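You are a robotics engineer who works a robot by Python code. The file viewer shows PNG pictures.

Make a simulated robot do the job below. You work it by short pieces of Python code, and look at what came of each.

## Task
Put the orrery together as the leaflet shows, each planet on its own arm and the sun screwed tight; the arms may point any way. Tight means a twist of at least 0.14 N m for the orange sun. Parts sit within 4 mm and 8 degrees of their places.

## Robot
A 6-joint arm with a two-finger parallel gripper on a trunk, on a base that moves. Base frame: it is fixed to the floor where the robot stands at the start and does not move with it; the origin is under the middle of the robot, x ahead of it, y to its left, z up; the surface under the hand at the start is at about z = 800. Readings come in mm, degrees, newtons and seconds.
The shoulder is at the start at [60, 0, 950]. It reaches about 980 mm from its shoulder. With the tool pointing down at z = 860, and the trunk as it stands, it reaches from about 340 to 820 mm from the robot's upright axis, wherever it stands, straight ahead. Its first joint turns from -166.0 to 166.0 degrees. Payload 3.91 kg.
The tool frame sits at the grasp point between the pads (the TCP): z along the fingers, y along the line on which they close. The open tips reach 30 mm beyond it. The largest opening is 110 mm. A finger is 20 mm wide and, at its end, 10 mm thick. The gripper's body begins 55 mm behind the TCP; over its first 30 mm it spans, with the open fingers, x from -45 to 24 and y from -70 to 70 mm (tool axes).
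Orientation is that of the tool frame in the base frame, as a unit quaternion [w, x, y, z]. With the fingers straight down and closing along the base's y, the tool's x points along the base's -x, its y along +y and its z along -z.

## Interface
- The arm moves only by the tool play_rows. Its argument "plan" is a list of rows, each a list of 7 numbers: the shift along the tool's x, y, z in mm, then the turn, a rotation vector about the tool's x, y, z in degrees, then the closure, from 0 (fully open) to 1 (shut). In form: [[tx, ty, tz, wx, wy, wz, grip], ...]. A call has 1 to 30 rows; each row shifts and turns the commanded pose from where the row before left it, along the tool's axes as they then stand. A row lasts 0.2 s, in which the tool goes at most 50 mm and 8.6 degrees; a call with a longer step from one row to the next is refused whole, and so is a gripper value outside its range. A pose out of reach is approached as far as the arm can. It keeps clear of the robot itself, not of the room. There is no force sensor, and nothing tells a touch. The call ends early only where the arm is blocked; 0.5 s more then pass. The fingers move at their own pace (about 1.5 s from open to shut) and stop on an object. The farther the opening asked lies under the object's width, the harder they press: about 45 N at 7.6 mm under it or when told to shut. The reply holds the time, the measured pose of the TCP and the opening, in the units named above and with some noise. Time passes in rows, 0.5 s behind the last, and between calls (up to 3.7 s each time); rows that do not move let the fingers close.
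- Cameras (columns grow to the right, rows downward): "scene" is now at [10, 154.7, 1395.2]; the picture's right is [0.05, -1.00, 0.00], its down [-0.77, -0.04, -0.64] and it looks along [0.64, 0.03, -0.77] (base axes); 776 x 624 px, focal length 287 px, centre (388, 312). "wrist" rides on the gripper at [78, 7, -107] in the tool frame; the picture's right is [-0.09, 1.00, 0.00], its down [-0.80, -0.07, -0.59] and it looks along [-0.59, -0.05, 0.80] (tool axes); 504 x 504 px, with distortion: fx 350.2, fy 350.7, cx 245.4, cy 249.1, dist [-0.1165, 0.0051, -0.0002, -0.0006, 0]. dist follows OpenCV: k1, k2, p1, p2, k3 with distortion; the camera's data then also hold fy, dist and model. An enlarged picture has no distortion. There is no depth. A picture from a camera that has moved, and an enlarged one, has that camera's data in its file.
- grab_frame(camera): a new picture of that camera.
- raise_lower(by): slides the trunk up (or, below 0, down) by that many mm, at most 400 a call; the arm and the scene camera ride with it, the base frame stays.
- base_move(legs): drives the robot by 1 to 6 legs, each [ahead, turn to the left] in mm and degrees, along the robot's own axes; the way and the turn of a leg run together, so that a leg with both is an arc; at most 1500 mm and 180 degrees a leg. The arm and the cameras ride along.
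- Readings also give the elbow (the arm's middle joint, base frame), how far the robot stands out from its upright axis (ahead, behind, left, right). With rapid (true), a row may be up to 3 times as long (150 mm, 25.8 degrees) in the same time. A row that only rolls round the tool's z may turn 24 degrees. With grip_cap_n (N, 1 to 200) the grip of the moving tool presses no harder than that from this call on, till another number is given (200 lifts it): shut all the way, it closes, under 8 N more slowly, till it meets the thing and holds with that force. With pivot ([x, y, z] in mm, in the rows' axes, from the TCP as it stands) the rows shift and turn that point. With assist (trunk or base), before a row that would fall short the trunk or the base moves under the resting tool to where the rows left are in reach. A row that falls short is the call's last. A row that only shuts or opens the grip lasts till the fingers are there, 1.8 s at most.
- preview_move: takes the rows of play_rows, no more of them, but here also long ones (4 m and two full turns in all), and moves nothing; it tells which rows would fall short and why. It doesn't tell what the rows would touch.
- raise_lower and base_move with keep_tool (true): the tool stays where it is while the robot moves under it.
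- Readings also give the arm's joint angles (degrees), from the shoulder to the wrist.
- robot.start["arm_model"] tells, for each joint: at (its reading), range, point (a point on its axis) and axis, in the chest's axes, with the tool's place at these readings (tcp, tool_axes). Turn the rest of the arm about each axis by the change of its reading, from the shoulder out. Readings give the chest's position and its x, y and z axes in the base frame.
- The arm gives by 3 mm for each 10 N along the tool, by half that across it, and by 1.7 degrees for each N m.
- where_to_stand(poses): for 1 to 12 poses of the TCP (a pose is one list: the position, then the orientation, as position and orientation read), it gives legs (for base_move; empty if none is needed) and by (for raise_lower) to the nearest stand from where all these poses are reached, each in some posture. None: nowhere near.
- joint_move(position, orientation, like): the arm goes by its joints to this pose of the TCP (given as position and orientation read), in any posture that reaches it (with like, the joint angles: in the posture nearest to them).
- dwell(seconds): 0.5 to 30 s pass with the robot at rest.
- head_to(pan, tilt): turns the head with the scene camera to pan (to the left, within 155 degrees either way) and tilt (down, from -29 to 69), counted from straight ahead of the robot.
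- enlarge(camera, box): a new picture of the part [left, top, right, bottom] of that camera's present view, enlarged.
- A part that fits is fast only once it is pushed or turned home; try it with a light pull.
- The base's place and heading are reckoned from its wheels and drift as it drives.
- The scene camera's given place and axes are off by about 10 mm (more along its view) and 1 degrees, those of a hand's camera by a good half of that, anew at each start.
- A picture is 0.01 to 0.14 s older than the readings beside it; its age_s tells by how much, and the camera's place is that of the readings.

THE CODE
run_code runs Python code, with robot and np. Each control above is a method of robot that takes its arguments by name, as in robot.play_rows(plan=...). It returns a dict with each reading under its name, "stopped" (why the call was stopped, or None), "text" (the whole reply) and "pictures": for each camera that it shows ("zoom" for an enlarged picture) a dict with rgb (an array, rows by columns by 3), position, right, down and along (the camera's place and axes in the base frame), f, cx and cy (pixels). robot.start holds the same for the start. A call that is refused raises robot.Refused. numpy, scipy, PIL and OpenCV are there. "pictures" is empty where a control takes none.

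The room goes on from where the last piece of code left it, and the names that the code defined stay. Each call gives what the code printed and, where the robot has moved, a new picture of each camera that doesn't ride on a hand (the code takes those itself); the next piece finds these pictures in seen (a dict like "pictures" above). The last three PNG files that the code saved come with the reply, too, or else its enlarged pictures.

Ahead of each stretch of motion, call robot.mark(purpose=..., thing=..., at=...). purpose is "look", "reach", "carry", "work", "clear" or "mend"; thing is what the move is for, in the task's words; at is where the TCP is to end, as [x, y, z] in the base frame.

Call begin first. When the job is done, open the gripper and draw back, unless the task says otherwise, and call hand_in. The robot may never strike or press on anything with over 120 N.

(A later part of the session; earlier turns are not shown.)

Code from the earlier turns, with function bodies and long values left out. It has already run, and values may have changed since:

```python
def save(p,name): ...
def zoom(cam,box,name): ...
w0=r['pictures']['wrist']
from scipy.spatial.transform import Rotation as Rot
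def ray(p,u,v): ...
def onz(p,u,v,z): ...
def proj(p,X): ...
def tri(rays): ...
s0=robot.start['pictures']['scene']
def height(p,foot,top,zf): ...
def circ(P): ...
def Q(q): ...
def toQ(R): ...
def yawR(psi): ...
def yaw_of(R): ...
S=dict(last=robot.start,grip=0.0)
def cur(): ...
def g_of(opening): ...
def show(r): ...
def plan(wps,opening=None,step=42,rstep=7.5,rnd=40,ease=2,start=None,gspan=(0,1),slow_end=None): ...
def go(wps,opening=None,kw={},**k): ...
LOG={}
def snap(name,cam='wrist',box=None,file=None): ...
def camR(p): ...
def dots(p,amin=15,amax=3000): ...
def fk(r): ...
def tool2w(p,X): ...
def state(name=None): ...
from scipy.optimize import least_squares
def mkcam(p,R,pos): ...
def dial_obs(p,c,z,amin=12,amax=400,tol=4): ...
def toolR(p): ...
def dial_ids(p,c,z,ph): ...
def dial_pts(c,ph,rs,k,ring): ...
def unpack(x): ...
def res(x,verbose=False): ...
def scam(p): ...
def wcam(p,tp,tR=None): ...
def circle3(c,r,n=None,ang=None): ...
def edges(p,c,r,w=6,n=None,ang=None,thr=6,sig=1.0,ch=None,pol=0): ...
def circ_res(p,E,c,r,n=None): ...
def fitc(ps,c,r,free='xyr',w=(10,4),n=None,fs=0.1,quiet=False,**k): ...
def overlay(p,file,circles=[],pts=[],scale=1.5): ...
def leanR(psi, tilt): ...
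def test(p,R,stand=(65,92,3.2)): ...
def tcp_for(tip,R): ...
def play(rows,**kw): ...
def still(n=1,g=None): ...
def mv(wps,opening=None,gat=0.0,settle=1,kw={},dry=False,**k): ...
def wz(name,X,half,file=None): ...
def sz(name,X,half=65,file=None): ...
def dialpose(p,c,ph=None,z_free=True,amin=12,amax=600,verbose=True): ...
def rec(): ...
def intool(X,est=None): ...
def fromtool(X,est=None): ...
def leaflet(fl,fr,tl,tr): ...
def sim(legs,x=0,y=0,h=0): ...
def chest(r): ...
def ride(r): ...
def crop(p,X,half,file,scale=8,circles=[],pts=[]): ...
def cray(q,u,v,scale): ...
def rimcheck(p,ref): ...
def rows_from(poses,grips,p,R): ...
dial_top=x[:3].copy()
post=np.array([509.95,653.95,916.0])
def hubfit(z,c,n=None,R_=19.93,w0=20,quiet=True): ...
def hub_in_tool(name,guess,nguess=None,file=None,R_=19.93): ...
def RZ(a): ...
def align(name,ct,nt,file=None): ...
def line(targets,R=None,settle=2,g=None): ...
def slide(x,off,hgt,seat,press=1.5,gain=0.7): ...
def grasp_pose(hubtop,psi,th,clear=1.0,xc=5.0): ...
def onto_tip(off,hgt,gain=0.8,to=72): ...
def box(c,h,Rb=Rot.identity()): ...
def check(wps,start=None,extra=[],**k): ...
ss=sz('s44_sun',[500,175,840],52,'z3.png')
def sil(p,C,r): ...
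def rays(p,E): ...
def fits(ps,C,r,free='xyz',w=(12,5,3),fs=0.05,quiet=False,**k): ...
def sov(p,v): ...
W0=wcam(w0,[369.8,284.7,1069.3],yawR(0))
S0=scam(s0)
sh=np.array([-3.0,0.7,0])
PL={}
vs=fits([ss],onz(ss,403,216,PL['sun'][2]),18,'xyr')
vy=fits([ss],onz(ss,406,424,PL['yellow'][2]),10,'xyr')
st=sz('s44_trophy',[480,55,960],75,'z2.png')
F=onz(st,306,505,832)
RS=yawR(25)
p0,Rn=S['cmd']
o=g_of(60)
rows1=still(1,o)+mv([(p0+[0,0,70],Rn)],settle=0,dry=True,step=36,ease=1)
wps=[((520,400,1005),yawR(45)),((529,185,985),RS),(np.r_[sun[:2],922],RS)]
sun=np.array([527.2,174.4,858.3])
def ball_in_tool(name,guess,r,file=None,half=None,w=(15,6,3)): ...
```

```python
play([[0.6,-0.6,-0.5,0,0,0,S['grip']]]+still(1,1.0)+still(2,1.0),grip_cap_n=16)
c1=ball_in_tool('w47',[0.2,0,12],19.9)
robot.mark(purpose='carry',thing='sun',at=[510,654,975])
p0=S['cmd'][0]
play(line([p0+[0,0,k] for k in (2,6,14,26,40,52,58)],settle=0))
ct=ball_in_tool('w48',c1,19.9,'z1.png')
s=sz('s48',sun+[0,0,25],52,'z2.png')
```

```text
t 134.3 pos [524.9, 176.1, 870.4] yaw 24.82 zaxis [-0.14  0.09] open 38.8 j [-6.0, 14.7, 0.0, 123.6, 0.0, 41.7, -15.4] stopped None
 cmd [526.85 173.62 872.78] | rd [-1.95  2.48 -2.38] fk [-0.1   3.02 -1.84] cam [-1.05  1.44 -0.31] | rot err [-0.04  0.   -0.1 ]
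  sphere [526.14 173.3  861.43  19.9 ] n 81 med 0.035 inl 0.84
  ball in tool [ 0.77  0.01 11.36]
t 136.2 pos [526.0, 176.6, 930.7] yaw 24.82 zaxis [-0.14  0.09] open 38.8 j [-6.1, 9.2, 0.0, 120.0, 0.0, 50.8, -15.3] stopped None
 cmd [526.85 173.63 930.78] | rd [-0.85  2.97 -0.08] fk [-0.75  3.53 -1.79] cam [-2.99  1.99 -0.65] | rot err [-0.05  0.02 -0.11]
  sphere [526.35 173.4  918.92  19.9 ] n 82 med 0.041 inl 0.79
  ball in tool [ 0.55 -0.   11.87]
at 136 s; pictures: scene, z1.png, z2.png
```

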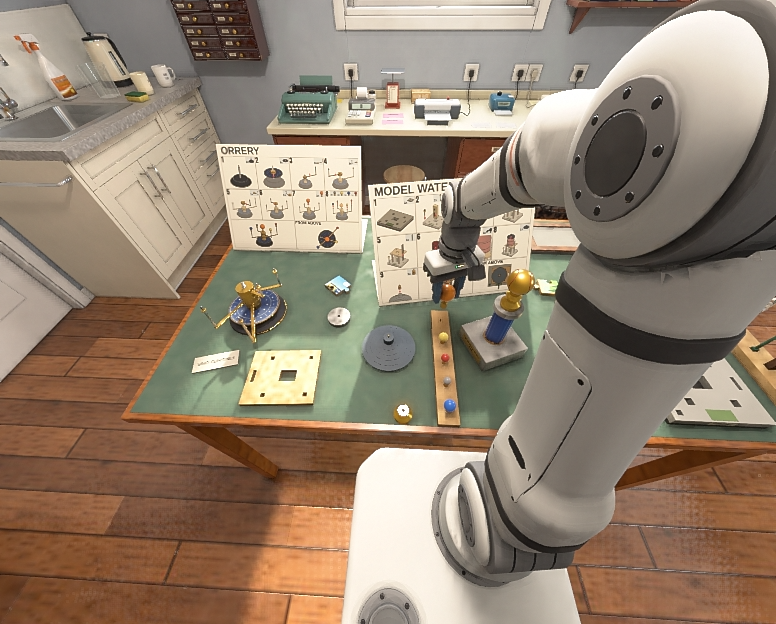

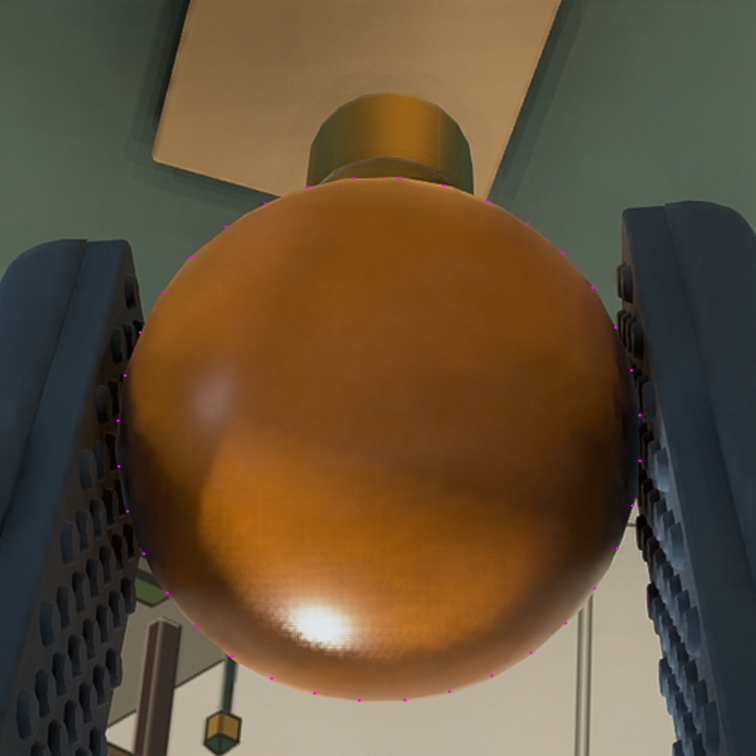

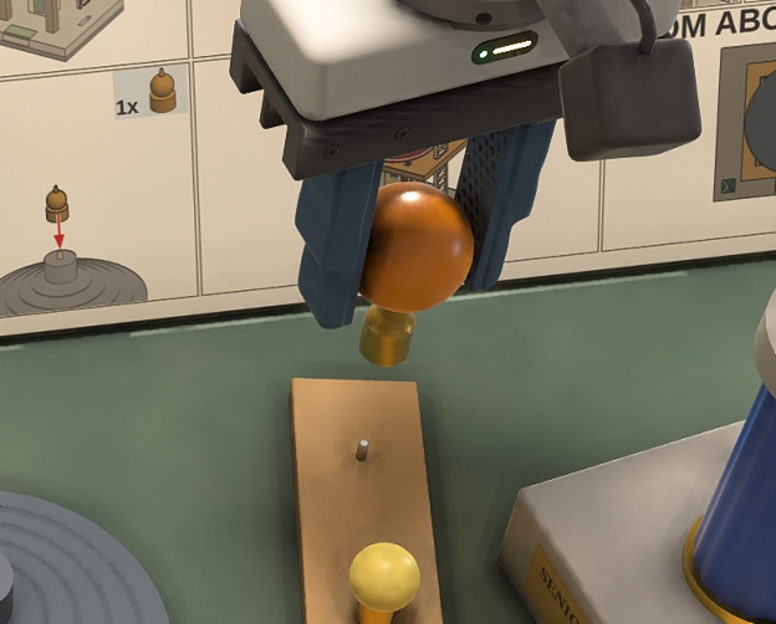

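```python
def stemfit(z,c,r,free,half=75,w=(8,4,2.5),n=None,thr=2):
    d=np.array(c)-z['position']; az=np.degrees(np.arctan2(d[1],d[0]))+180
    return fitc([z],c,r,free,w=w,ang=az+np.arange(-half,half+1,3.),thr=thr,fs=0.05,n=n)
z=LOG['w46']; b=fromtool([0.83,-0.69,11.67],z['est']); v=stemfit(z,b-[0,0,48],7.9,'zr'); print('L',b[2]-v[2])
Ls,rs_=b[2]-v[2],v[3]
z=LOG['w48']; b=fromtool(ct,z['est']); v=stemfit(z,b-[0,0,Ls],rs_,'xy'); print(intool(v[:3],z['est']))
s=LOG['s48']; vb=fits([s],onz(s,413,246,917),19.9,'xyz'); v=stemfit(s,vb[:3]-[0,0,Ls],rs_,'zr',w=(5,3)); print('L scene',vb[2]-v[2])
# post tip against the dial's axis
s=LOG['s45_orr']; xs=dialpose(s,dial_top); q=crop(s,np.r_[xs[:2],xs[2]+78],30,'z1.png',12,circles=[np.r_[xs[:2],xs[2]+81.6,2.0]])
z=LOG['w44']; xd=dialpose(LOG['w44_dial'],dial_top); n=Rot.from_rotvec(np.radians([xd[3],xd[4],0])).apply([0,0,1.]); T=xd[:3]+81.6*n
v=fitc([z],T,2.0,'xy',w=(8,3),thr=1); print(v[:3]-T); crop(z,T,60,'z2.png',6,circles=[v,np.r_[T,2.0]])
R=yawR(215); tp=post+[0.8,-0.3,6+Ls]-R.apply(ct)
wps=[((527,260,1010),yawR(60)),((518,480,1020),yawR(145)),(tp+[0,-10,28],yawR(212)),(tp,R)]
ok=check(wps,rnd=50,step=42,rstep=8.2)
```

```text
fit [526.68 173.44 813.54   7.92] n 50 med 0.043 inl 0.80
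L 47.0729671118969
  fit [526.26 173.74 871.84   7.92] n 51 med 0.049 inl 0.78
[ 0.48  0.35 58.94]
  sphere [524.62 175.65 918.04  19.9 ] n 61 med 0.082 inl 0.54
  fit [524.62 175.65 870.89   7.6 ] n 51 med 0.071 inl 0.61
L scene 47.15013449735659
  dial [509.36 653.84 834.86] tilt [-0.04 -0.02] ph 11.55 n 16 med 0.06
  dial [510.48 653.87 833.2 ] tilt [0.11 0.15] ph 11.54 n 11 med 0.07
  fit [510.83 653.75 914.8    2.  ] n 84 med 0.027 inl 0.99
[0.12 0.03 0.  ]
26 every row is in reach
at 136 s; pictures: scene, z1.png, z2.png
```

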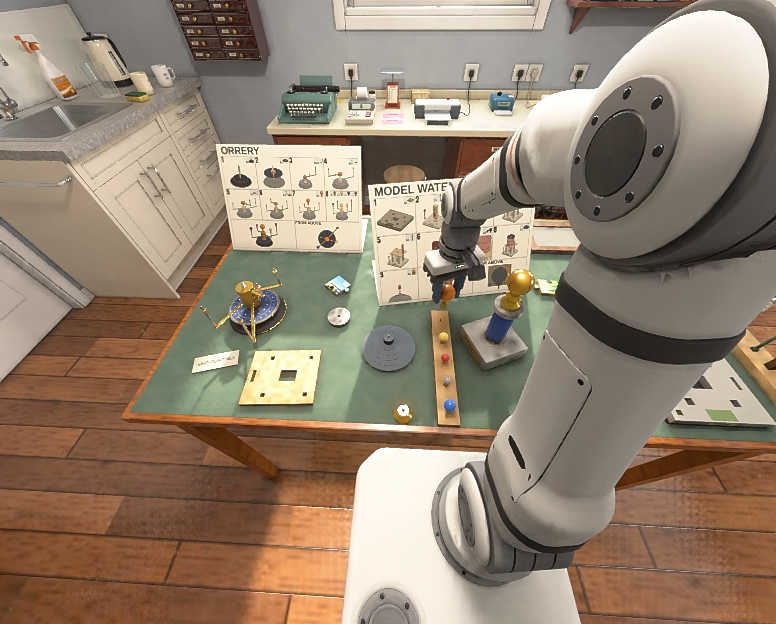

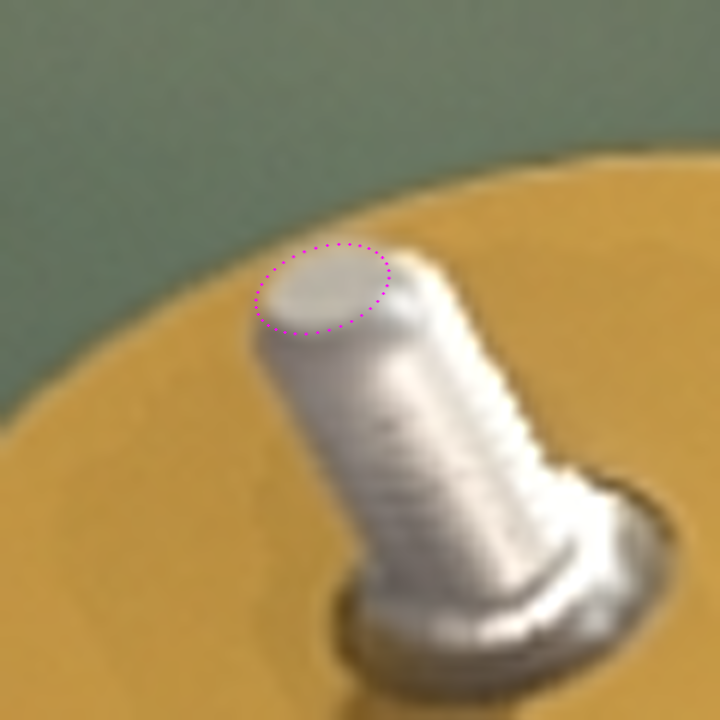

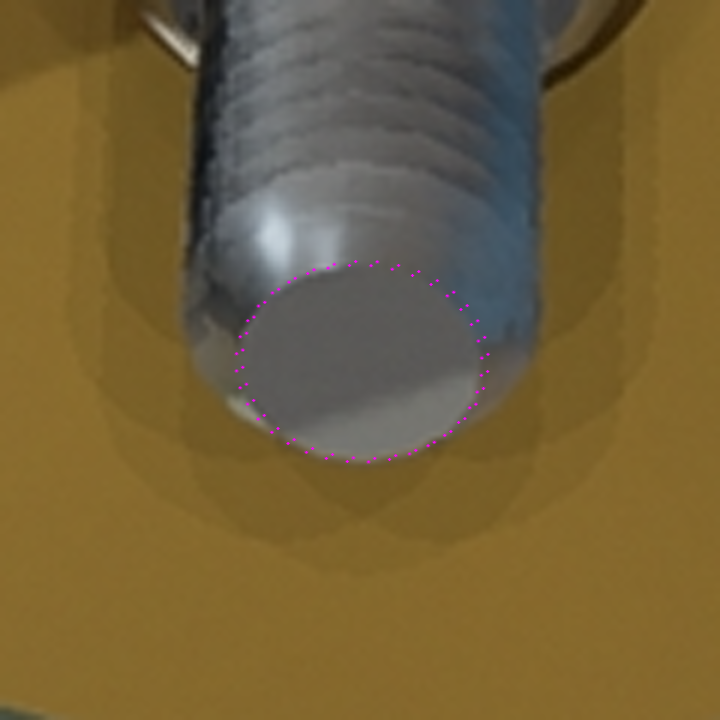

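```python
sb=np.array([0.48,0.35,58.94]); tp=post+[0.8,-0.3,6]-R.apply(sb)
wps=[((527,260,1010),yawR(60)),((518,480,1020),yawR(145)),(tp+[0,-10,28],yawR(212)),(tp,R)]
mv(wps,rnd=50,step=42,rstep=8.2,settle=2)
def sun_state(name,ct,sb,file=None):
    z=wz(name,fromtool(ct+[0,0,12]),72); v=fits([z],fromtool(ct),19.9,'xyz',w=(10,5,3),quiet=True); ct=intool(v[:3])
    g=fromtool([sb[0],sb[1],ct[2]+Ls]); u=stemfit(z,g,rs_,'xy'); sb=intool(u[:3])
    zd=wz(name+'_dial',dial_top,130); x=dialpose(zd,dial_top); n=Rot.from_rotvec(np.radians([x[3],x[4],0])).apply([0,0,1.])
    out=[]
    for P in (v[:3],u[:3]):
        d=P-x[:3]; out.append((d@n,d-(d@n)*n))
    print('  ball in tool',ct,'socket',sb,'| socket above dial %.2f (tip 81.6, hub top 68.4)'%out[1][0],'off',out[1][1][:2],'ball off',out[0][1][:2])
    if file: overlay(z,file,[sov(z,v),u,np.r_[x[:3]+81.6*n,3]])
    return ct,sb,x,out[1][1],out[1][0]
ct,sb,x,off,hgt=sun_state('w49',ct,sb,'z1.png')
save(LOG['w49_dial'],'z2.png'); s=sz('s49',[510,654,915],52,'z3.png')
```

```text
t 142.0 pos [508.6, 656.5, 978.1] yaw -145.09 zaxis [0. 0.] open 38.8 j [-51.1, 43.2, 0.0, 57.5, 0.0, 79.3, -160.3] stopped None
 cmd [510.17 653.68 980.98] | rd [-1.57  2.82 -2.88] fk [-0.32  2.73 -2.15] cam [-1.49  1.79 -1.17] | rot err [ 0.01 -0.08 -0.03]
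  fit [510.72 653.88 922.33   7.92] n 44 med 0.055 inl 0.70
  dial [510.85 654.57 836.9 ] tilt [0.04 0.1 ] ph 11.62 n 18 med 0.04
  ball in tool [ 0.63 -0.02 11.58] socket [ 0.58  0.15 58.66] | socket above dial 85.43 (tip 81.6, hub top 68.4) off [-0.27 -0.63] ball off [-0.4  -0.42]
at 142 s; pictures: scene, z1.png, z2.png, z3.png
```

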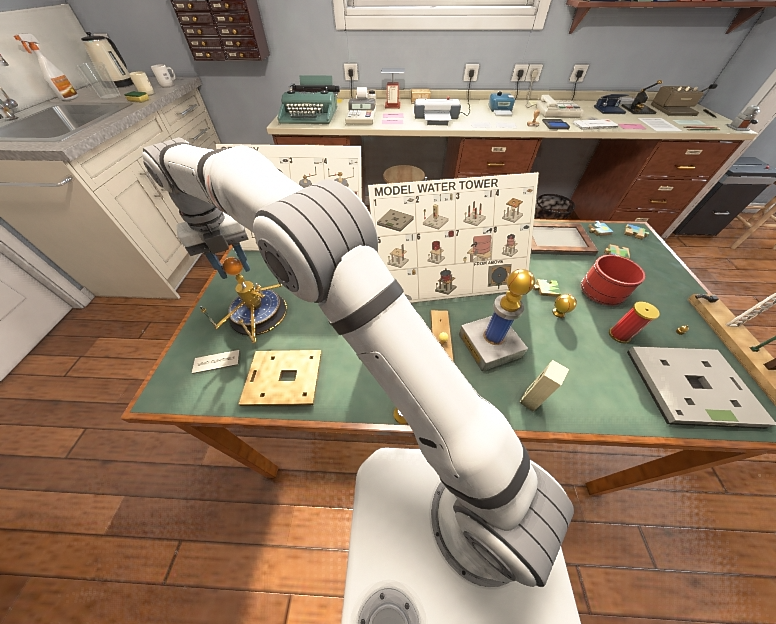

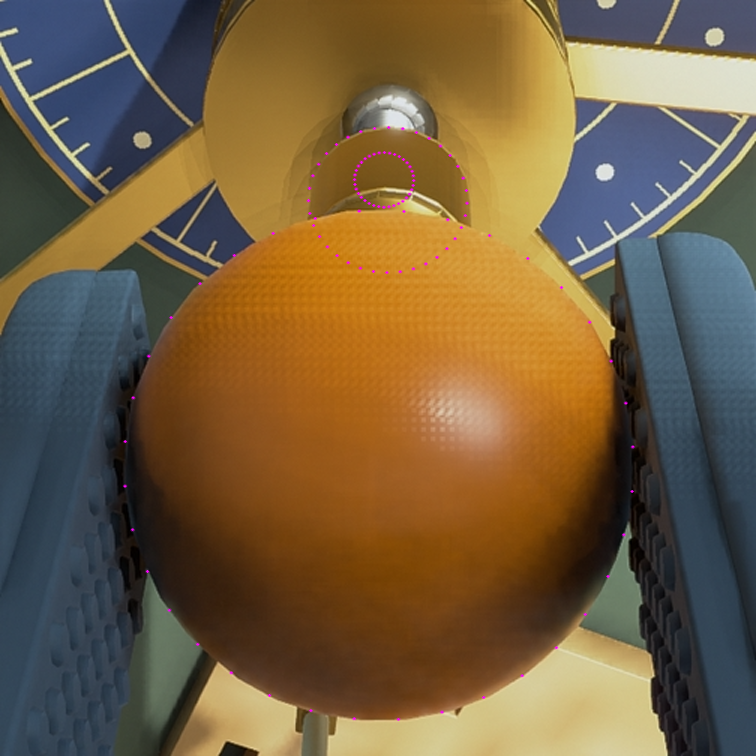

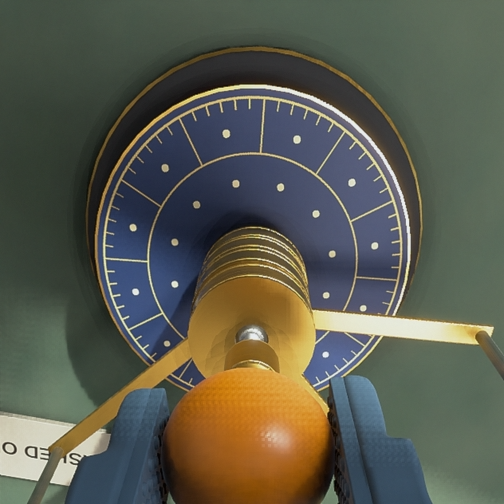

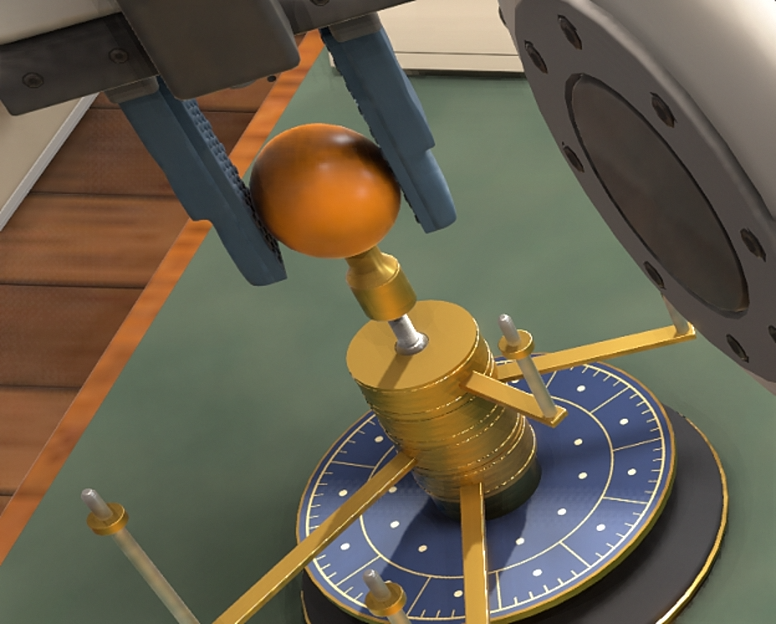

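```python
p0=S['cmd'][0]; c=-0.7*off*[1,1,0]; z_ref=p0[2]-hgt   # commanded z at which the socket would stand at the dial's face
play(line([p0+c-[0,0,d] for d in (1.2,3,5,6.8,8)],settle=1))
ct,sb,x,off,hgt=sun_state('w50',ct,sb,'z1.png'); print('commanded socket height',S['cmd'][0][2]-z_ref)
s=sz('s50',[510,654,915],52,'z3.png')
```

```text
t 143.3 pos [509.3, 656.9, 971.2] yaw -145.20 zaxis [0. 0.] open 38.8 j [-51.1, 43.4, 0.0, 58.2, 0.0, 78.3, -160.3] stopped None
 cmd [510.32 654.16 972.98] | rd [-1.02  2.74 -1.78] fk [-0.15  2.75 -0.88] cam [-1.64  1.25 -1.02] | rot err [ 0.04 -0.11 -0.11]
  fit [511.13 654.25 914.39   7.92] n 45 med 0.027 inl 0.78
  dial [511.09 654.55 835.75] tilt [-0.05  0.07] ph 11.68 n 18 med 0.04
  ball in tool [ 0.68  0.   11.52] socket [ 0.73  0.38 58.6 ] | socket above dial 78.64 (tip 81.6, hub top 68.4) off [-0.05 -0.38] ball off [-0.36 -0.12]
commanded socket height 77.42944426607698
at 143 s; pictures: scene, z1.png, z3.png
```

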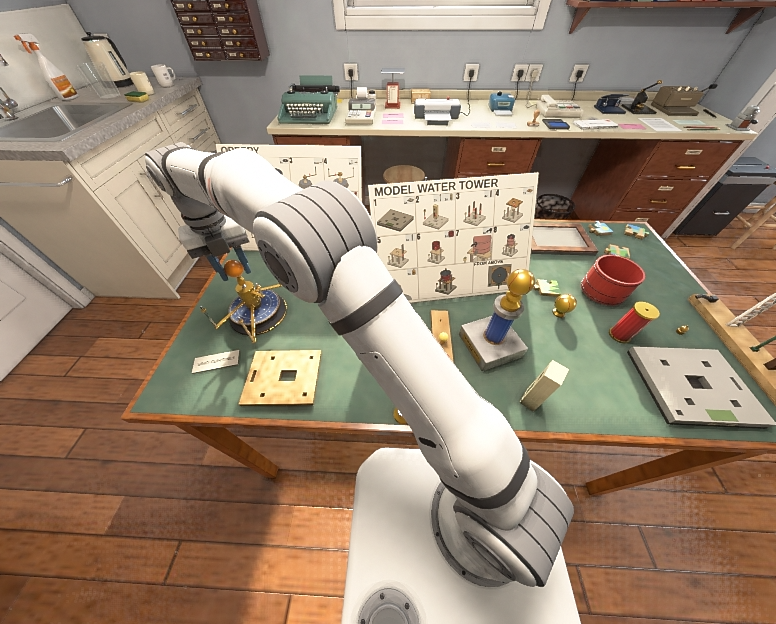

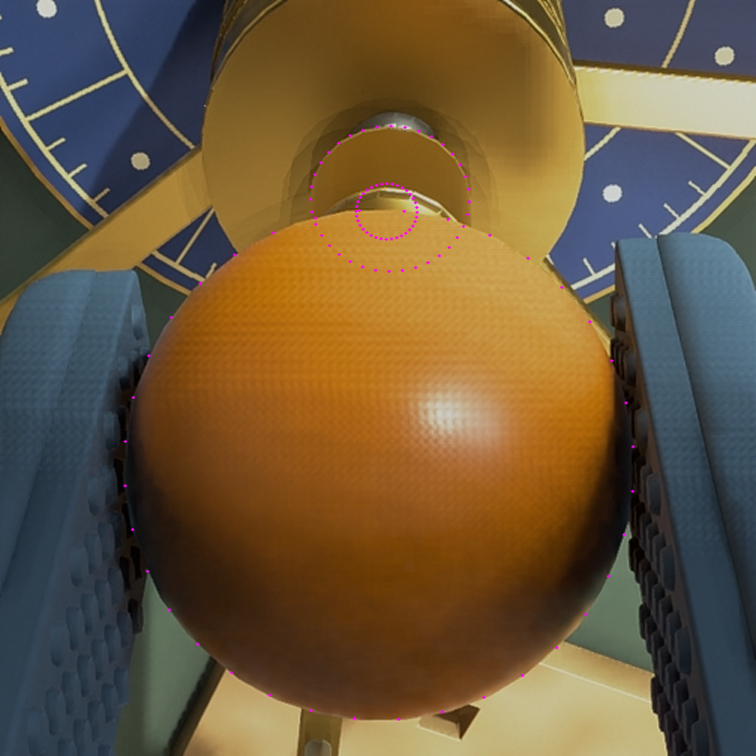

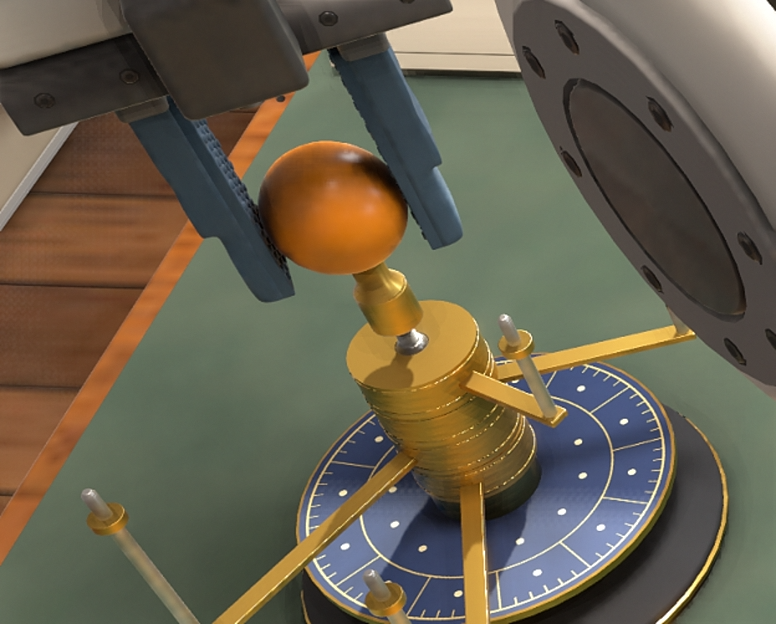

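```python
p0=S['cmd'][0]
play(line([p0-[0,0,d] for d in (1.5,3.2,4.5)],settle=1))
ct,sb,x,off,hgt=sun_state('w51',ct,sb); print('dial z as seen from the commanded pose (835 = no pressure)',x[2])
s=sz('s51',[510,654,915],52,'z3.png')
```

```text
t 144.3 pos [509.2, 657.5, 967.8] yaw -145.20 zaxis [0. 0.] open 38.8 j [-51.1, 43.5, 0.0, 58.7, 0.0, 77.8, -160.2] stopped None
 cmd [510.32 654.16 968.48] | rd [-1.12  3.34 -0.68] fk [-0.33  2.5  -0.78] cam [-2.6   1.16 -0.29] | rot err [ 0.06 -0.06 -0.08]
  fit [511.47 654.4  909.83   7.92] n 51 med 0.026 inl 1.00
  dial [511.31 654.61 835.14] tilt [-0.02  0.17] ph 11.68 n 18 med 0.04
  ball in tool [ 0.66 -0.01 11.59] socket [ 1.09  0.46 58.66] | socket above dial 74.69 (tip 81.6, hub top 68.4) off [-0.05 -0.24] ball off [-0.8  -0.12]
dial z as seen from the commanded pose (835 = no pressure) 835.1394074064779
at 144 s; pictures: scene, z3.png
```

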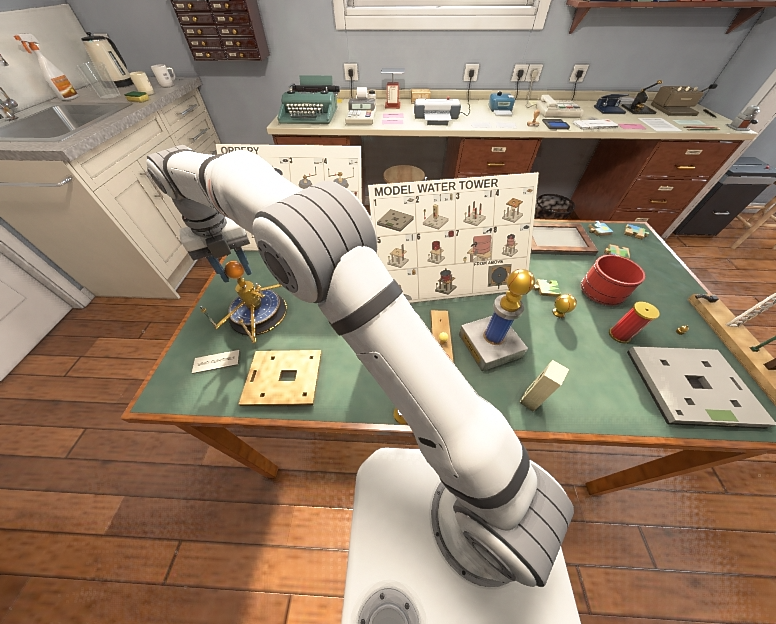

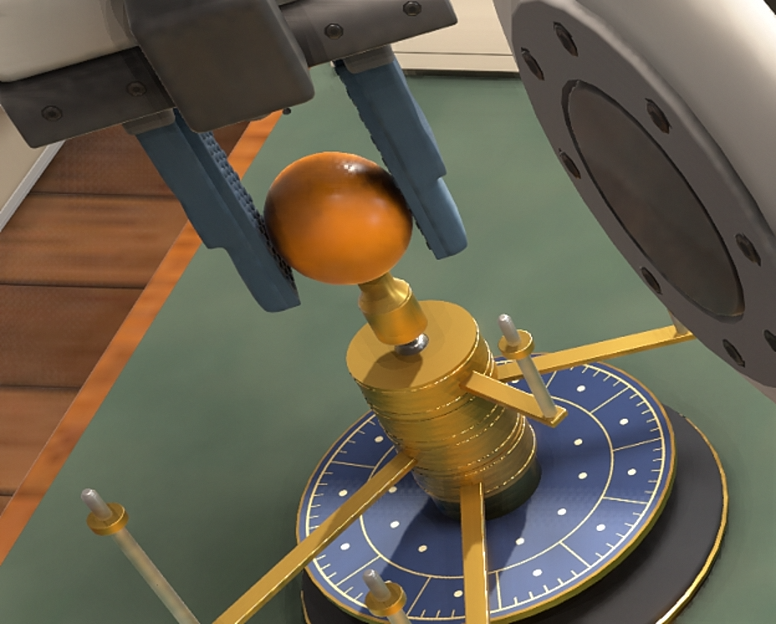

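```python
p0=S['cmd'][0]
play(line([p0+[0.6,0.25,-1.5],p0+[1.0,0.4,-3]],settle=1))
ct,sb,x,off,hgt=sun_state('w52',ct,sb); print('dial z as seen from the commanded pose (835 = no pressure)',x[2])
s=sz('s52',[510,654,915],52,'z3.png')
```

```text
t 145.0 pos [508.6, 656.1, 965.8] yaw -145.20 zaxis [0. 0.] open 38.8 j [-51.1, 43.7, 0.0, 58.6, 0.0, 77.7, -160.3] stopped None
 cmd [511.26 654.56 965.48] | rd [-2.66  1.54  0.32] fk [-1.18  2.28  1.25] cam [-2.53  1.05  1.95] | rot err [-0.03 -0.08 -0.13]
  fit [511.77 654.85 906.73   7.92] n 51 med 0.024 inl 1.00
  dial [511.87 655.37 833.38] tilt [-0.03  0.06] ph 11.71 n 18 med 0.04
  ball in tool [ 0.67  0.   11.68] socket [ 0.6   0.05 58.76] | socket above dial 73.35 (tip 81.6, hub top 68.4) off [-0.18 -0.56] ball off [-0.19 -0.49]
dial z as seen from the commanded pose (835 = no pressure) 833.3823500064926
at 145 s; pictures: scene, z3.png
```

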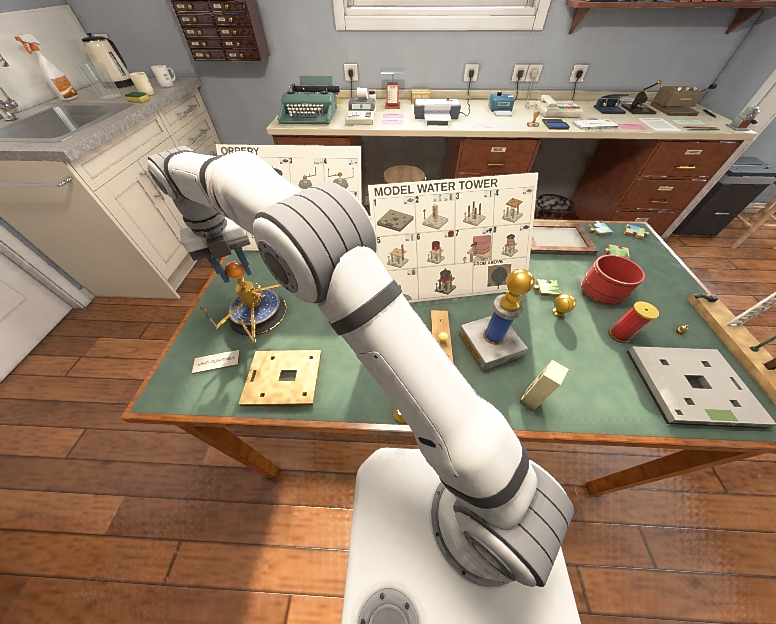

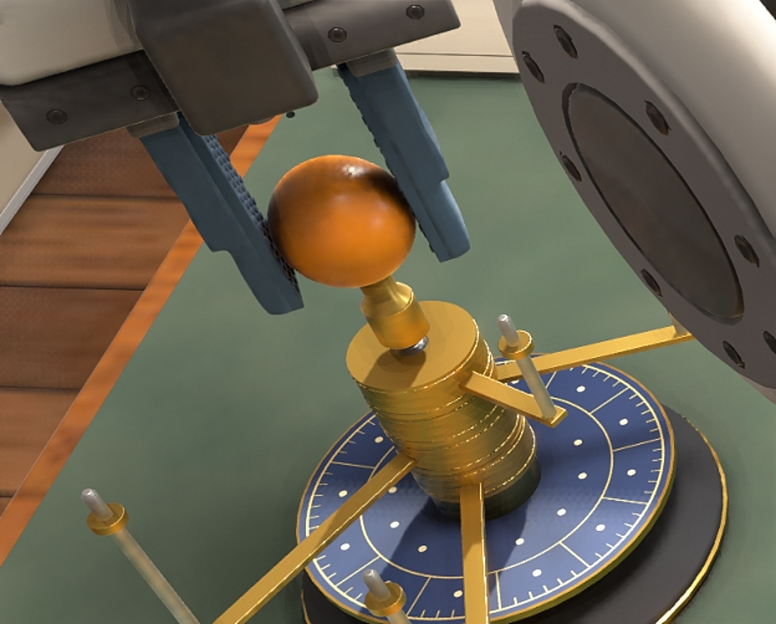

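```python
robot.mark(purpose='work',thing='sun',at=[510,654,962])
def roll(angs,g=None): return [[0,0,0,0,0,float(a),S['grip'] if g is None else g] for a in angs]
def orr(name,file=None):
    s=sz(name,[500,645,895],58,file); x=dialpose(s,dial_top); return s,x
s,xs0=orr('s52b'); vb0=fits([LOG['s52']],np.r_[xs0[:2],xs0[2]+hgt+Ls],19.9,'xy')
play(roll([8,16,20,20,20,20,20,17,9]))
ct,sb,x,off,hgt=sun_state('w53',ct,sb,'z1.png'); print('dial z from the commanded pose',x[2])
s,xs=orr('s53','z3.png')
```

```text
dial [509.56 653.92 834.75] tilt [-0.02  0.03] ph 11.57 n 16 med 0.04
  sphere [509.93 653.98 955.17  19.9 ] n 77 med 0.130 inl 0.42
t 147.2 pos [509.4, 657.3, 965.6] yaw 64.84 zaxis [0.04 0.16] open 38.8 j [-51.1, 43.7, 0.0, 58.7, 0.0, 77.5, -10.3] stopped None
 cmd [511.26 654.56 965.48] | rd [-1.86  2.74  0.12] fk [-0.73  2.79  0.23] cam [-1.92  1.89  1.72] | rot err [ 0.06 -0.09 -0.2 ]
  fit [510.92 653.9  906.96   7.92] n 51 med 0.027 inl 1.00
  dial [510.8  653.93 833.88] tilt [ 0.01 -0.03] ph 10.70 n 13 med 0.03
  ball in tool [ 0.75  0.01 11.45] socket [ 0.73  0.02 58.53] | socket above dial 73.08 (tip 81.6, hub top 68.4) off [ 0.17 -0.03] ball off [ 0.2  -0.03]
dial z from the commanded pose 833.8765017997983
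  dial [509.56 653.8  834.85] tilt [-0.02  0.03] ph 11.57 n 16 med 0.04
at 147 s; pictures: scene, z1.png, z3.png
```

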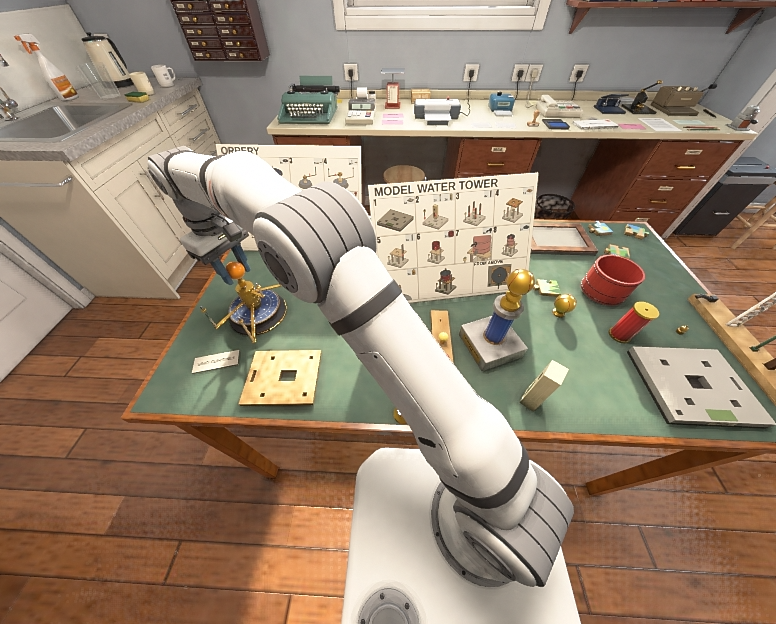

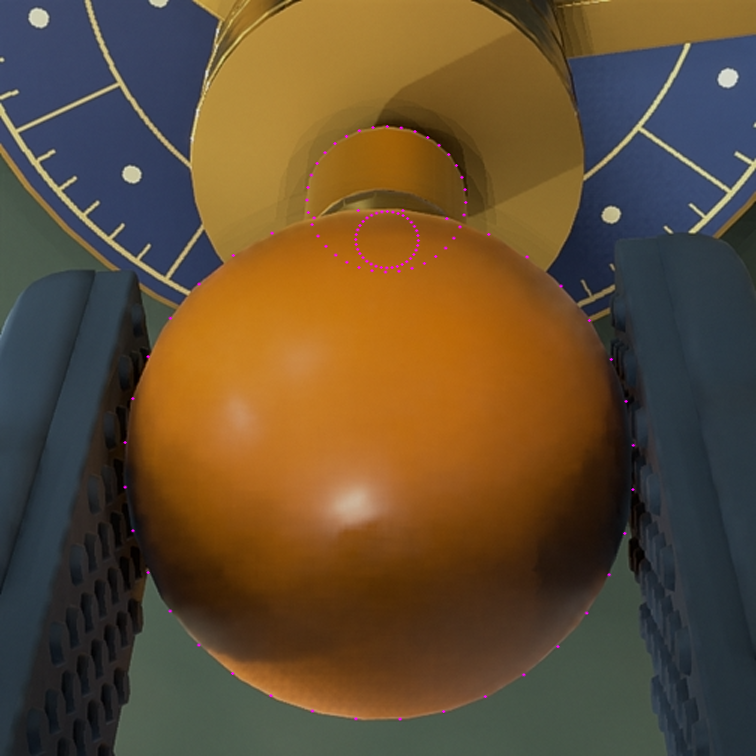

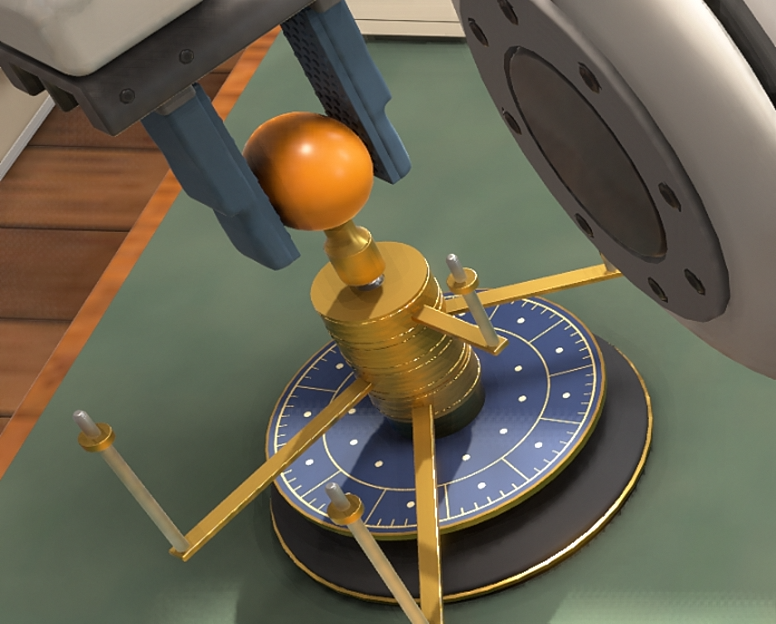

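```python
def sunz(s,xs,h0):
    c=np.r_[xs[:2],xs[2]+h0+Ls]; v=fits([s],c,19.9,'z',w=(6,3),quiet=True,fs=0.1)
    u=stemfit(s,np.r_[xs[:2],xs[2]+h0],7.92,'z',w=(4,2.5),half=60)
    print('  scene: socket height by ball %.2f, by rim %.2f, dial phase %.2f'%(v[2]-Ls-xs[2],u[2]-xs[2],xs[5])); return v[2]-Ls-xs[2]
sunz(LOG['s52b'],xs0,73.3); sunz(s,xs,73)
play([[0,0,0.8,0,0,6,1.0]]+roll([15,22,22,22,22,22,20,15,8])+still(1))
ct,sb,x,off,hgt=sun_state('w54',ct,sb); print('dial z from the commanded pose',x[2])
s,xs=orr('s54','z3.png'); sunz(s,xs,hgt)
```

```text
fit [509.56 653.92 908.59   7.92] n 39 med 0.091 inl 0.59
  scene: socket height by ball 73.57, by rim 73.84, dial phase 11.57
  fit [509.56 653.8  908.24   7.92] n 35 med 0.100 inl 0.46
  scene: socket height by ball 73.07, by rim 73.39, dial phase 11.57
t 149.5 pos [511.2, 656.3, 964.7] yaw -108.96 zaxis [0.19 0.13] open 38.8 j [-51.1, 43.5, 0.0, 59.1, 0.0, 77.2, 163.5] stopped None
 cmd [511.26 654.56 964.68] | rd [-0.06  1.74  0.02] fk [-1.23  2.03  0.81] cam [-1.99 -0.64  2.54] | rot err [ 0.18 -0.14  0.05]
  fit [511.29 654.94 906.     7.92] n 51 med 0.026 inl 0.92
  dial [511.16 655.3  833.65] tilt [-0.21  0.16] ph 10.88 n 17 med 0.04
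  ball in tool [ 0.62  0.06 11.61] socket [ 0.38 -0.09 58.69] | socket above dial 72.35 (tip 81.6, hub top 68.4) off [-0.07 -0.62] ball off [ 0.01 -0.6 ]
dial z from the commanded pose 833.6480318740375
  dial [509.55 653.81 834.9 ] tilt [-0.02  0.04] ph 11.57 n 16 med 0.04
  fit [509.55 653.81 907.89   7.92] n 39 med 0.094 inl 0.56
  scene: socket height by ball 72.64, by rim 73.00, dial phase 11.57
at 149 s; pictures: scene, z3.png
```

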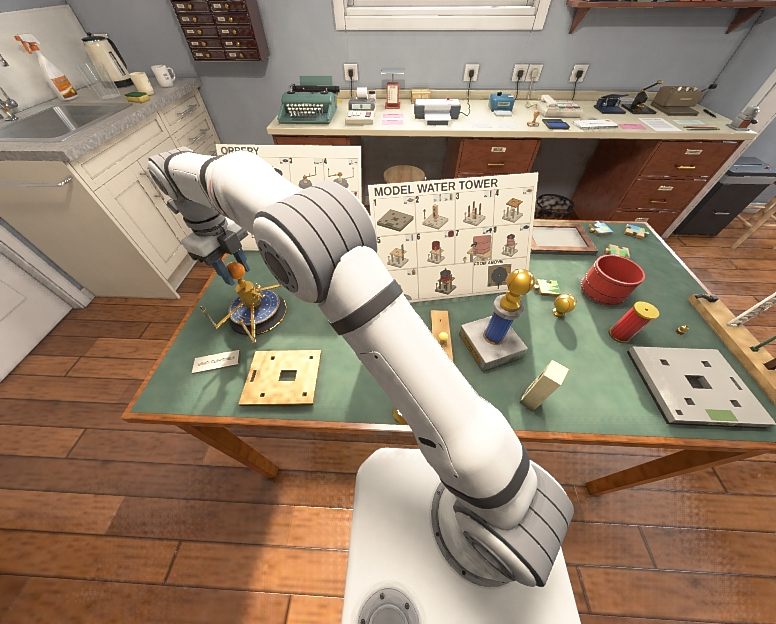

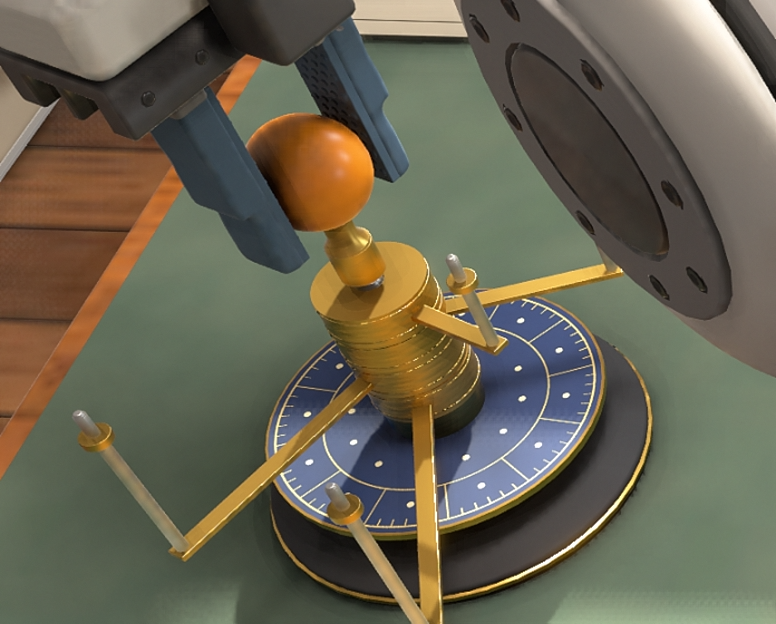

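```python
def rewind(total=330,dz=0.0):
    g=g_of(50); n=int(np.ceil((total-20)/23.5)); a=(total-20)/n
    return still(1,g)+[[0,0,dz,0,0,-8,g]]+roll([-a]*n+[-12],g)+still(1,1.0)+still(1,1.0)
def stroke(total=330,feed=None):
    n=int(np.ceil((total-20)/23)); a=(total-20)/n
    return [[0,0,total/360 if feed is None else feed,0,0,8,1.0]]+roll([a]*n+[12],1.0)
for k in range(2):
    play(rewind(330 if k else 328,-1.0 if k==0 else 0)+stroke(330)[:0])
    print('opening',S['last']['opening'])
    play(stroke(330))
    ct,sb,x,off,hgt=sun_state('w55_%d'%k,ct,sb); print('dial z from the commanded pose',x[2])
    s,xs=orr('s55_%d'%k,'z3.png'); hs=sunz(s,xs,hgt)
    if abs(xs[5]-11.57)>0.5: break
```

```text
t 155.0 pos [510.0, 656.8, 964.6] yaw -140.74 zaxis [-0.08  0.22] open 38.8 j [-51.0, 43.7, 0.0, 58.9, 0.0, 77.3, -164.7] stopped None
 cmd [511.26 654.56 965.68] | rd [-1.26  2.24 -1.08] fk [ 0.26  2.11 -1.56] cam [-2.23  1.81  0.09] | rot err [ 0.14 -0.11  0.23]
opening 38.8
t 158.6 pos [509.1, 657.1, 963.3] yaw -111.19 zaxis [-0.25 -0.03] open 38.8 j [-51.0, 44.0, 0.0, 58.5, 0.1, 77.8, 165.6] stopped None
 cmd [511.26 654.56 964.77] | rd [-2.16  2.54 -1.47] fk [-0.02  2.13 -1.43] cam [-3.16  1.61  1.11] | rot err [-0.04  0.19 -0.1 ]
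  fit [511.3  654.37 907.07   7.92] n 51 med 0.024 inl 0.94
  dial [511.46 654.89 835.56] tilt [-0.04 -0.04] ph 9.92 n 17 med 0.05
  ball in tool [-0.12  0.03 10.63] socket [-0.15  0.11 57.7 ] | socket above dial 71.51 (tip 81.6, hub top 68.4) off [-0.11 -0.57] ball off [-0.13 -0.53]
dial z from the commanded pose 835.5612357420334
  dial [509.59 653.67 834.82] tilt [-0.01  0.02] ph 11.55 n 16 med 0.05
  fit [509.59 653.67 906.93   7.92] n 41 med 0.166 inl 0.37
  scene: socket height by ball 71.72, by rim 72.11, dial phase 11.55
t 164.1 pos [508.8, 656.8, 962.9] yaw -140.85 zaxis [-0.25  0.03] open 38.8 j [-51.0, 43.8, 0.0, 58.9, 0.2, 77.4, -164.8] stopped None
 cmd [511.26 654.56 964.77] | rd [-2.46  2.24 -1.87] fk [-0.5   2.04 -1.71] cam [-2.16  1.32  0.13] | rot err [-0.06  0.12  0.24]
opening 38.8
t 167.8 pos [510.3, 656.6, 961.6] yaw -111.03 zaxis [-0.13  0.19] open 38.8 j [-51.0, 43.6, 0.0, 59.4, 0.1, 76.9, 165.4] stopped None
 cmd [511.26 654.56 963.85] | rd [-0.96  2.04 -2.25] fk [-0.48  1.89 -1.93] cam [-2.1   1.37 -0.09] | rot err [ 0.28 -0.01  0.14]
  fit [511.29 654.58 906.53   7.92] n 50 med 0.026 inl 0.96
  dial [511.34 654.93 836.01] tilt [-0.27  0.06] ph 11.54 n 17 med 0.04
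  ball in tool [ 0.22  0.09 10.24] socket [ 0.04  0.03 57.32] | socket above dial 70.52 (tip 81.6, hub top 68.4) off [-0.13 -0.68] ball off [-0.05 -0.75]
dial z from the commanded pose 836.0090736862156
  dial [509.77 654.03 834.57] tilt [-0.01  0.03] ph 11.55 n 16 med 0.05
  fit [509.77 654.03 905.67   7.92] n 40 med 0.173 inl 0.38
  scene: socket height by ball 70.85, by rim 71.09, dial phase 11.55
at 168 s; pictures: scene, z3.png
```

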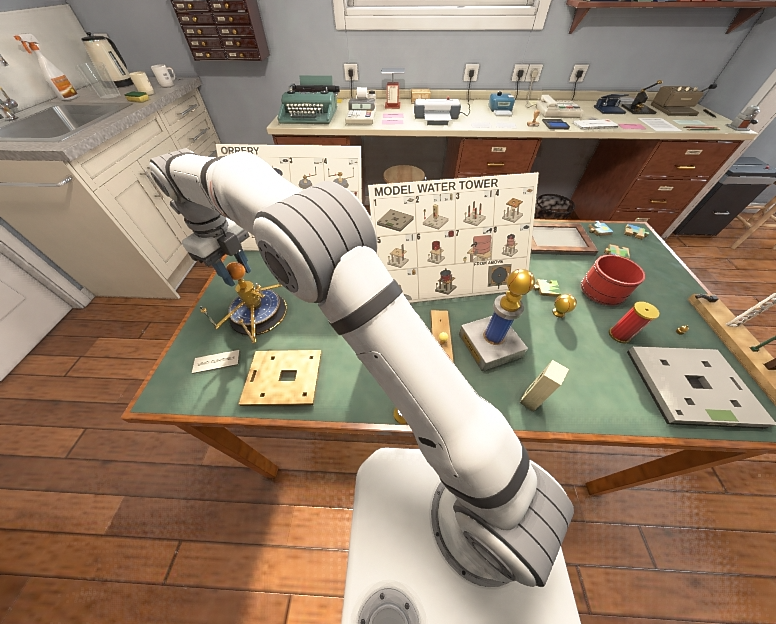

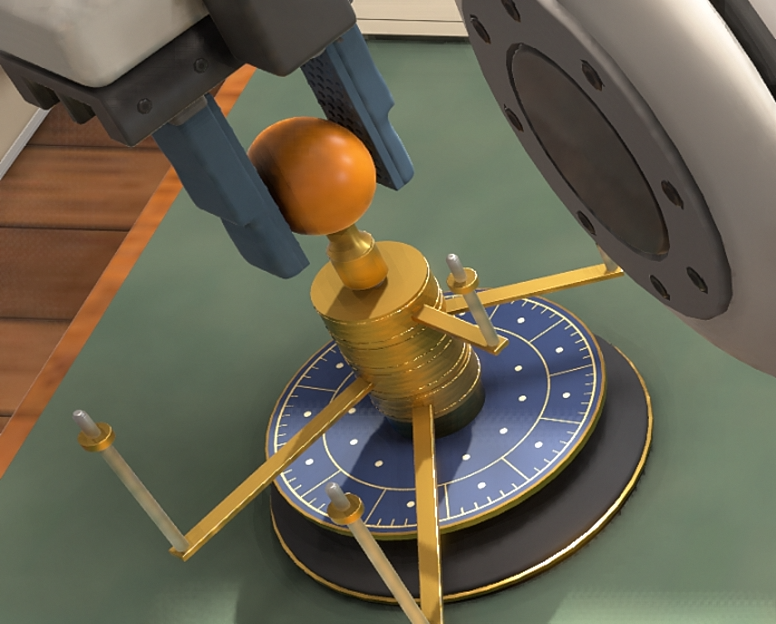

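```python
q=LOG['s45_orr']; xq=dialpose(q,dial_top,verbose=False); u,v=np.round(proj(q,np.r_[xq[:2],xq[2]+78])).astype(int)
print('shoulder',tri([ray(q,u-30+500/12,v-30+565/12),(xq[:3],np.array([0,0,1.]))])[0][2]-xq[2])
play(rewind(330))
H=[hs]
for k in range(3):
    play(([[0,0,2.2,0,0,8,1.0]] if k==0 else [[0,0,0.3,0,0,8,1.0]])+roll([18,20,20,20,16,8])+still(1))
    ct,sb,x,off,hgt=sun_state('w56_%d'%k,ct,sb,'z1.png'); print('dial z from the commanded pose',x[2])
    s,xs=orr('s56_%d'%k,'z3.png'); H.append(sunz(s,xs,hgt))
    if abs(xs[5]-11.55)>0.5 or H[-2]-H[-1]<0.12: break
print(H)
```

```text
shoulder 68.59860334677182
t 173.4 pos [510.6, 657.1, 962.1] yaw -140.85 zaxis [ 0.04 -0.11] open 38.8 j [-51.1, 43.8, 0.0, 58.9, -0.1, 77.3, -164.5] stopped None
 cmd [511.26 654.56 963.85] | rd [-0.66  2.54 -1.75] fk [-0.2   2.51 -0.79] cam [-1.69  1.59  0.54] | rot err [-0.1  -0.09  0.19]
t 175.2 pos [510.4, 656.3, 961.8] yaw 108.96 zaxis [ 0.12 -0.23] open 38.8 j [-51.1, 43.9, 0.0, 58.8, -0.2, 77.4, -54.5] stopped None
 cmd [511.26 654.56 961.65] | rd [-0.86  1.74  0.15] fk [-0.27  2.17  1.18] cam [-0.99  2.74  1.77] | rot err [-0.27 -0.04  0.04]
  fit [511.17 654.96 904.08   7.92] n 51 med 0.026 inl 1.00
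  dial [511.21 655.4  833.63] tilt [0.33 0.01] ph 10.70 n 16 med 0.04
  ball in tool [-0.22 -0.   10.5 ] socket [-0.41 -0.06 57.57] | socket above dial 70.45 (tip 81.6, hub top 68.4) off [-0.05 -0.04] ball off [-0.05  0.05]
dial z from the commanded pose 833.6348106650605
  dial [509.78 654.02 834.59] tilt [-0.02 -0.01] ph 11.54 n 16 med 0.04
  fit [509.78 654.02 905.33   7.92] n 37 med 0.157 inl 0.24
  scene: socket height by ball 70.58, by rim 70.74, dial phase 11.54
t 176.9 pos [509.8, 656.8, 961.4] yaw -1.15 zaxis [ 0.11 -0.23] open 38.8 j [-51.2, 43.8, 0.0, 59.0, -0.2, 77.2, 55.8] stopped None
 cmd [511.26 654.56 961.35] | rd [-1.46  2.24  0.05] fk [-1.24  2.72  1.26] cam [-1.98  1.19  1.08] | rot err [-0.2  -0.08 -0.11]
  fit [511.47 654.64 903.79   7.92] n 48 med 0.024 inl 0.98
  dial [511.13 655.14 833.76] tilt [0.12 0.  ] ph 10.72 n 16 med 0.07
  ball in tool [-0.26 -0.03 10.49] socket [-0.22  0.09 57.56] | socket above dial 70.03 (tip 81.6, hub top 68.4) off [ 0.34 -0.36] ball off [ 0.39 -0.36]
dial z from the commanded pose 833.7566345918272
  dial [509.63 653.92 834.71] tilt [-0.03  0.01] ph 11.55 n 16 med 0.04
  fit [509.63 653.92 905.19   7.92] n 38 med 0.065 inl 0.63
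  scene: socket height by ball 70.25, by rim 70.48, dial phase 11.55
t 178.6 pos [510.2, 657.0, 961.6] yaw -111.19 zaxis [-0.19 -0.13] open 38.8 j [-51.1, 44.0, 0.0, 58.7, 0.0, 77.4, 165.6] stopped None
 cmd [511.26 654.56 961.05] | rd [-1.06  2.44  0.55] fk [-0.47  2.97  1.1 ] cam [-1.53  1.3   1.39] | rot err [-0.03  0.13 -0.07]
  fit [511.29 654.28 903.44   7.92] n 51 med 0.027 inl 0.90
  dial [511.52 654.95 833.71] tilt [-0.03 -0.07] ph 10.95 n 17 med 0.06
  ball in tool [-0.26  0.04 10.54] socket [-0.24  0.13 57.61] | socket above dial 69.73 (tip 81.6, hub top 68.4) off [-0.14 -0.71] ball off [-0.17 -0.71]
dial z from the commanded pose 833.7111752668592
  dial [509.56 653.91 834.73] tilt [-0.02  0.03] ph 11.56 n 16 med 0.03
  fit [509.56 653.91 904.92   7.92] n 37 med 0.116 inl 0.46
  scene: socket height by ball 69.89, by rim 70.19, dial phase 11.56
[np.float64(70.8462449067282), np.float64(70.58293027016532), np.float64(70.25080929009539), np.float64(69.89424744731775)]
at 179 s; pictures: scene, z1.png, z3.png
```

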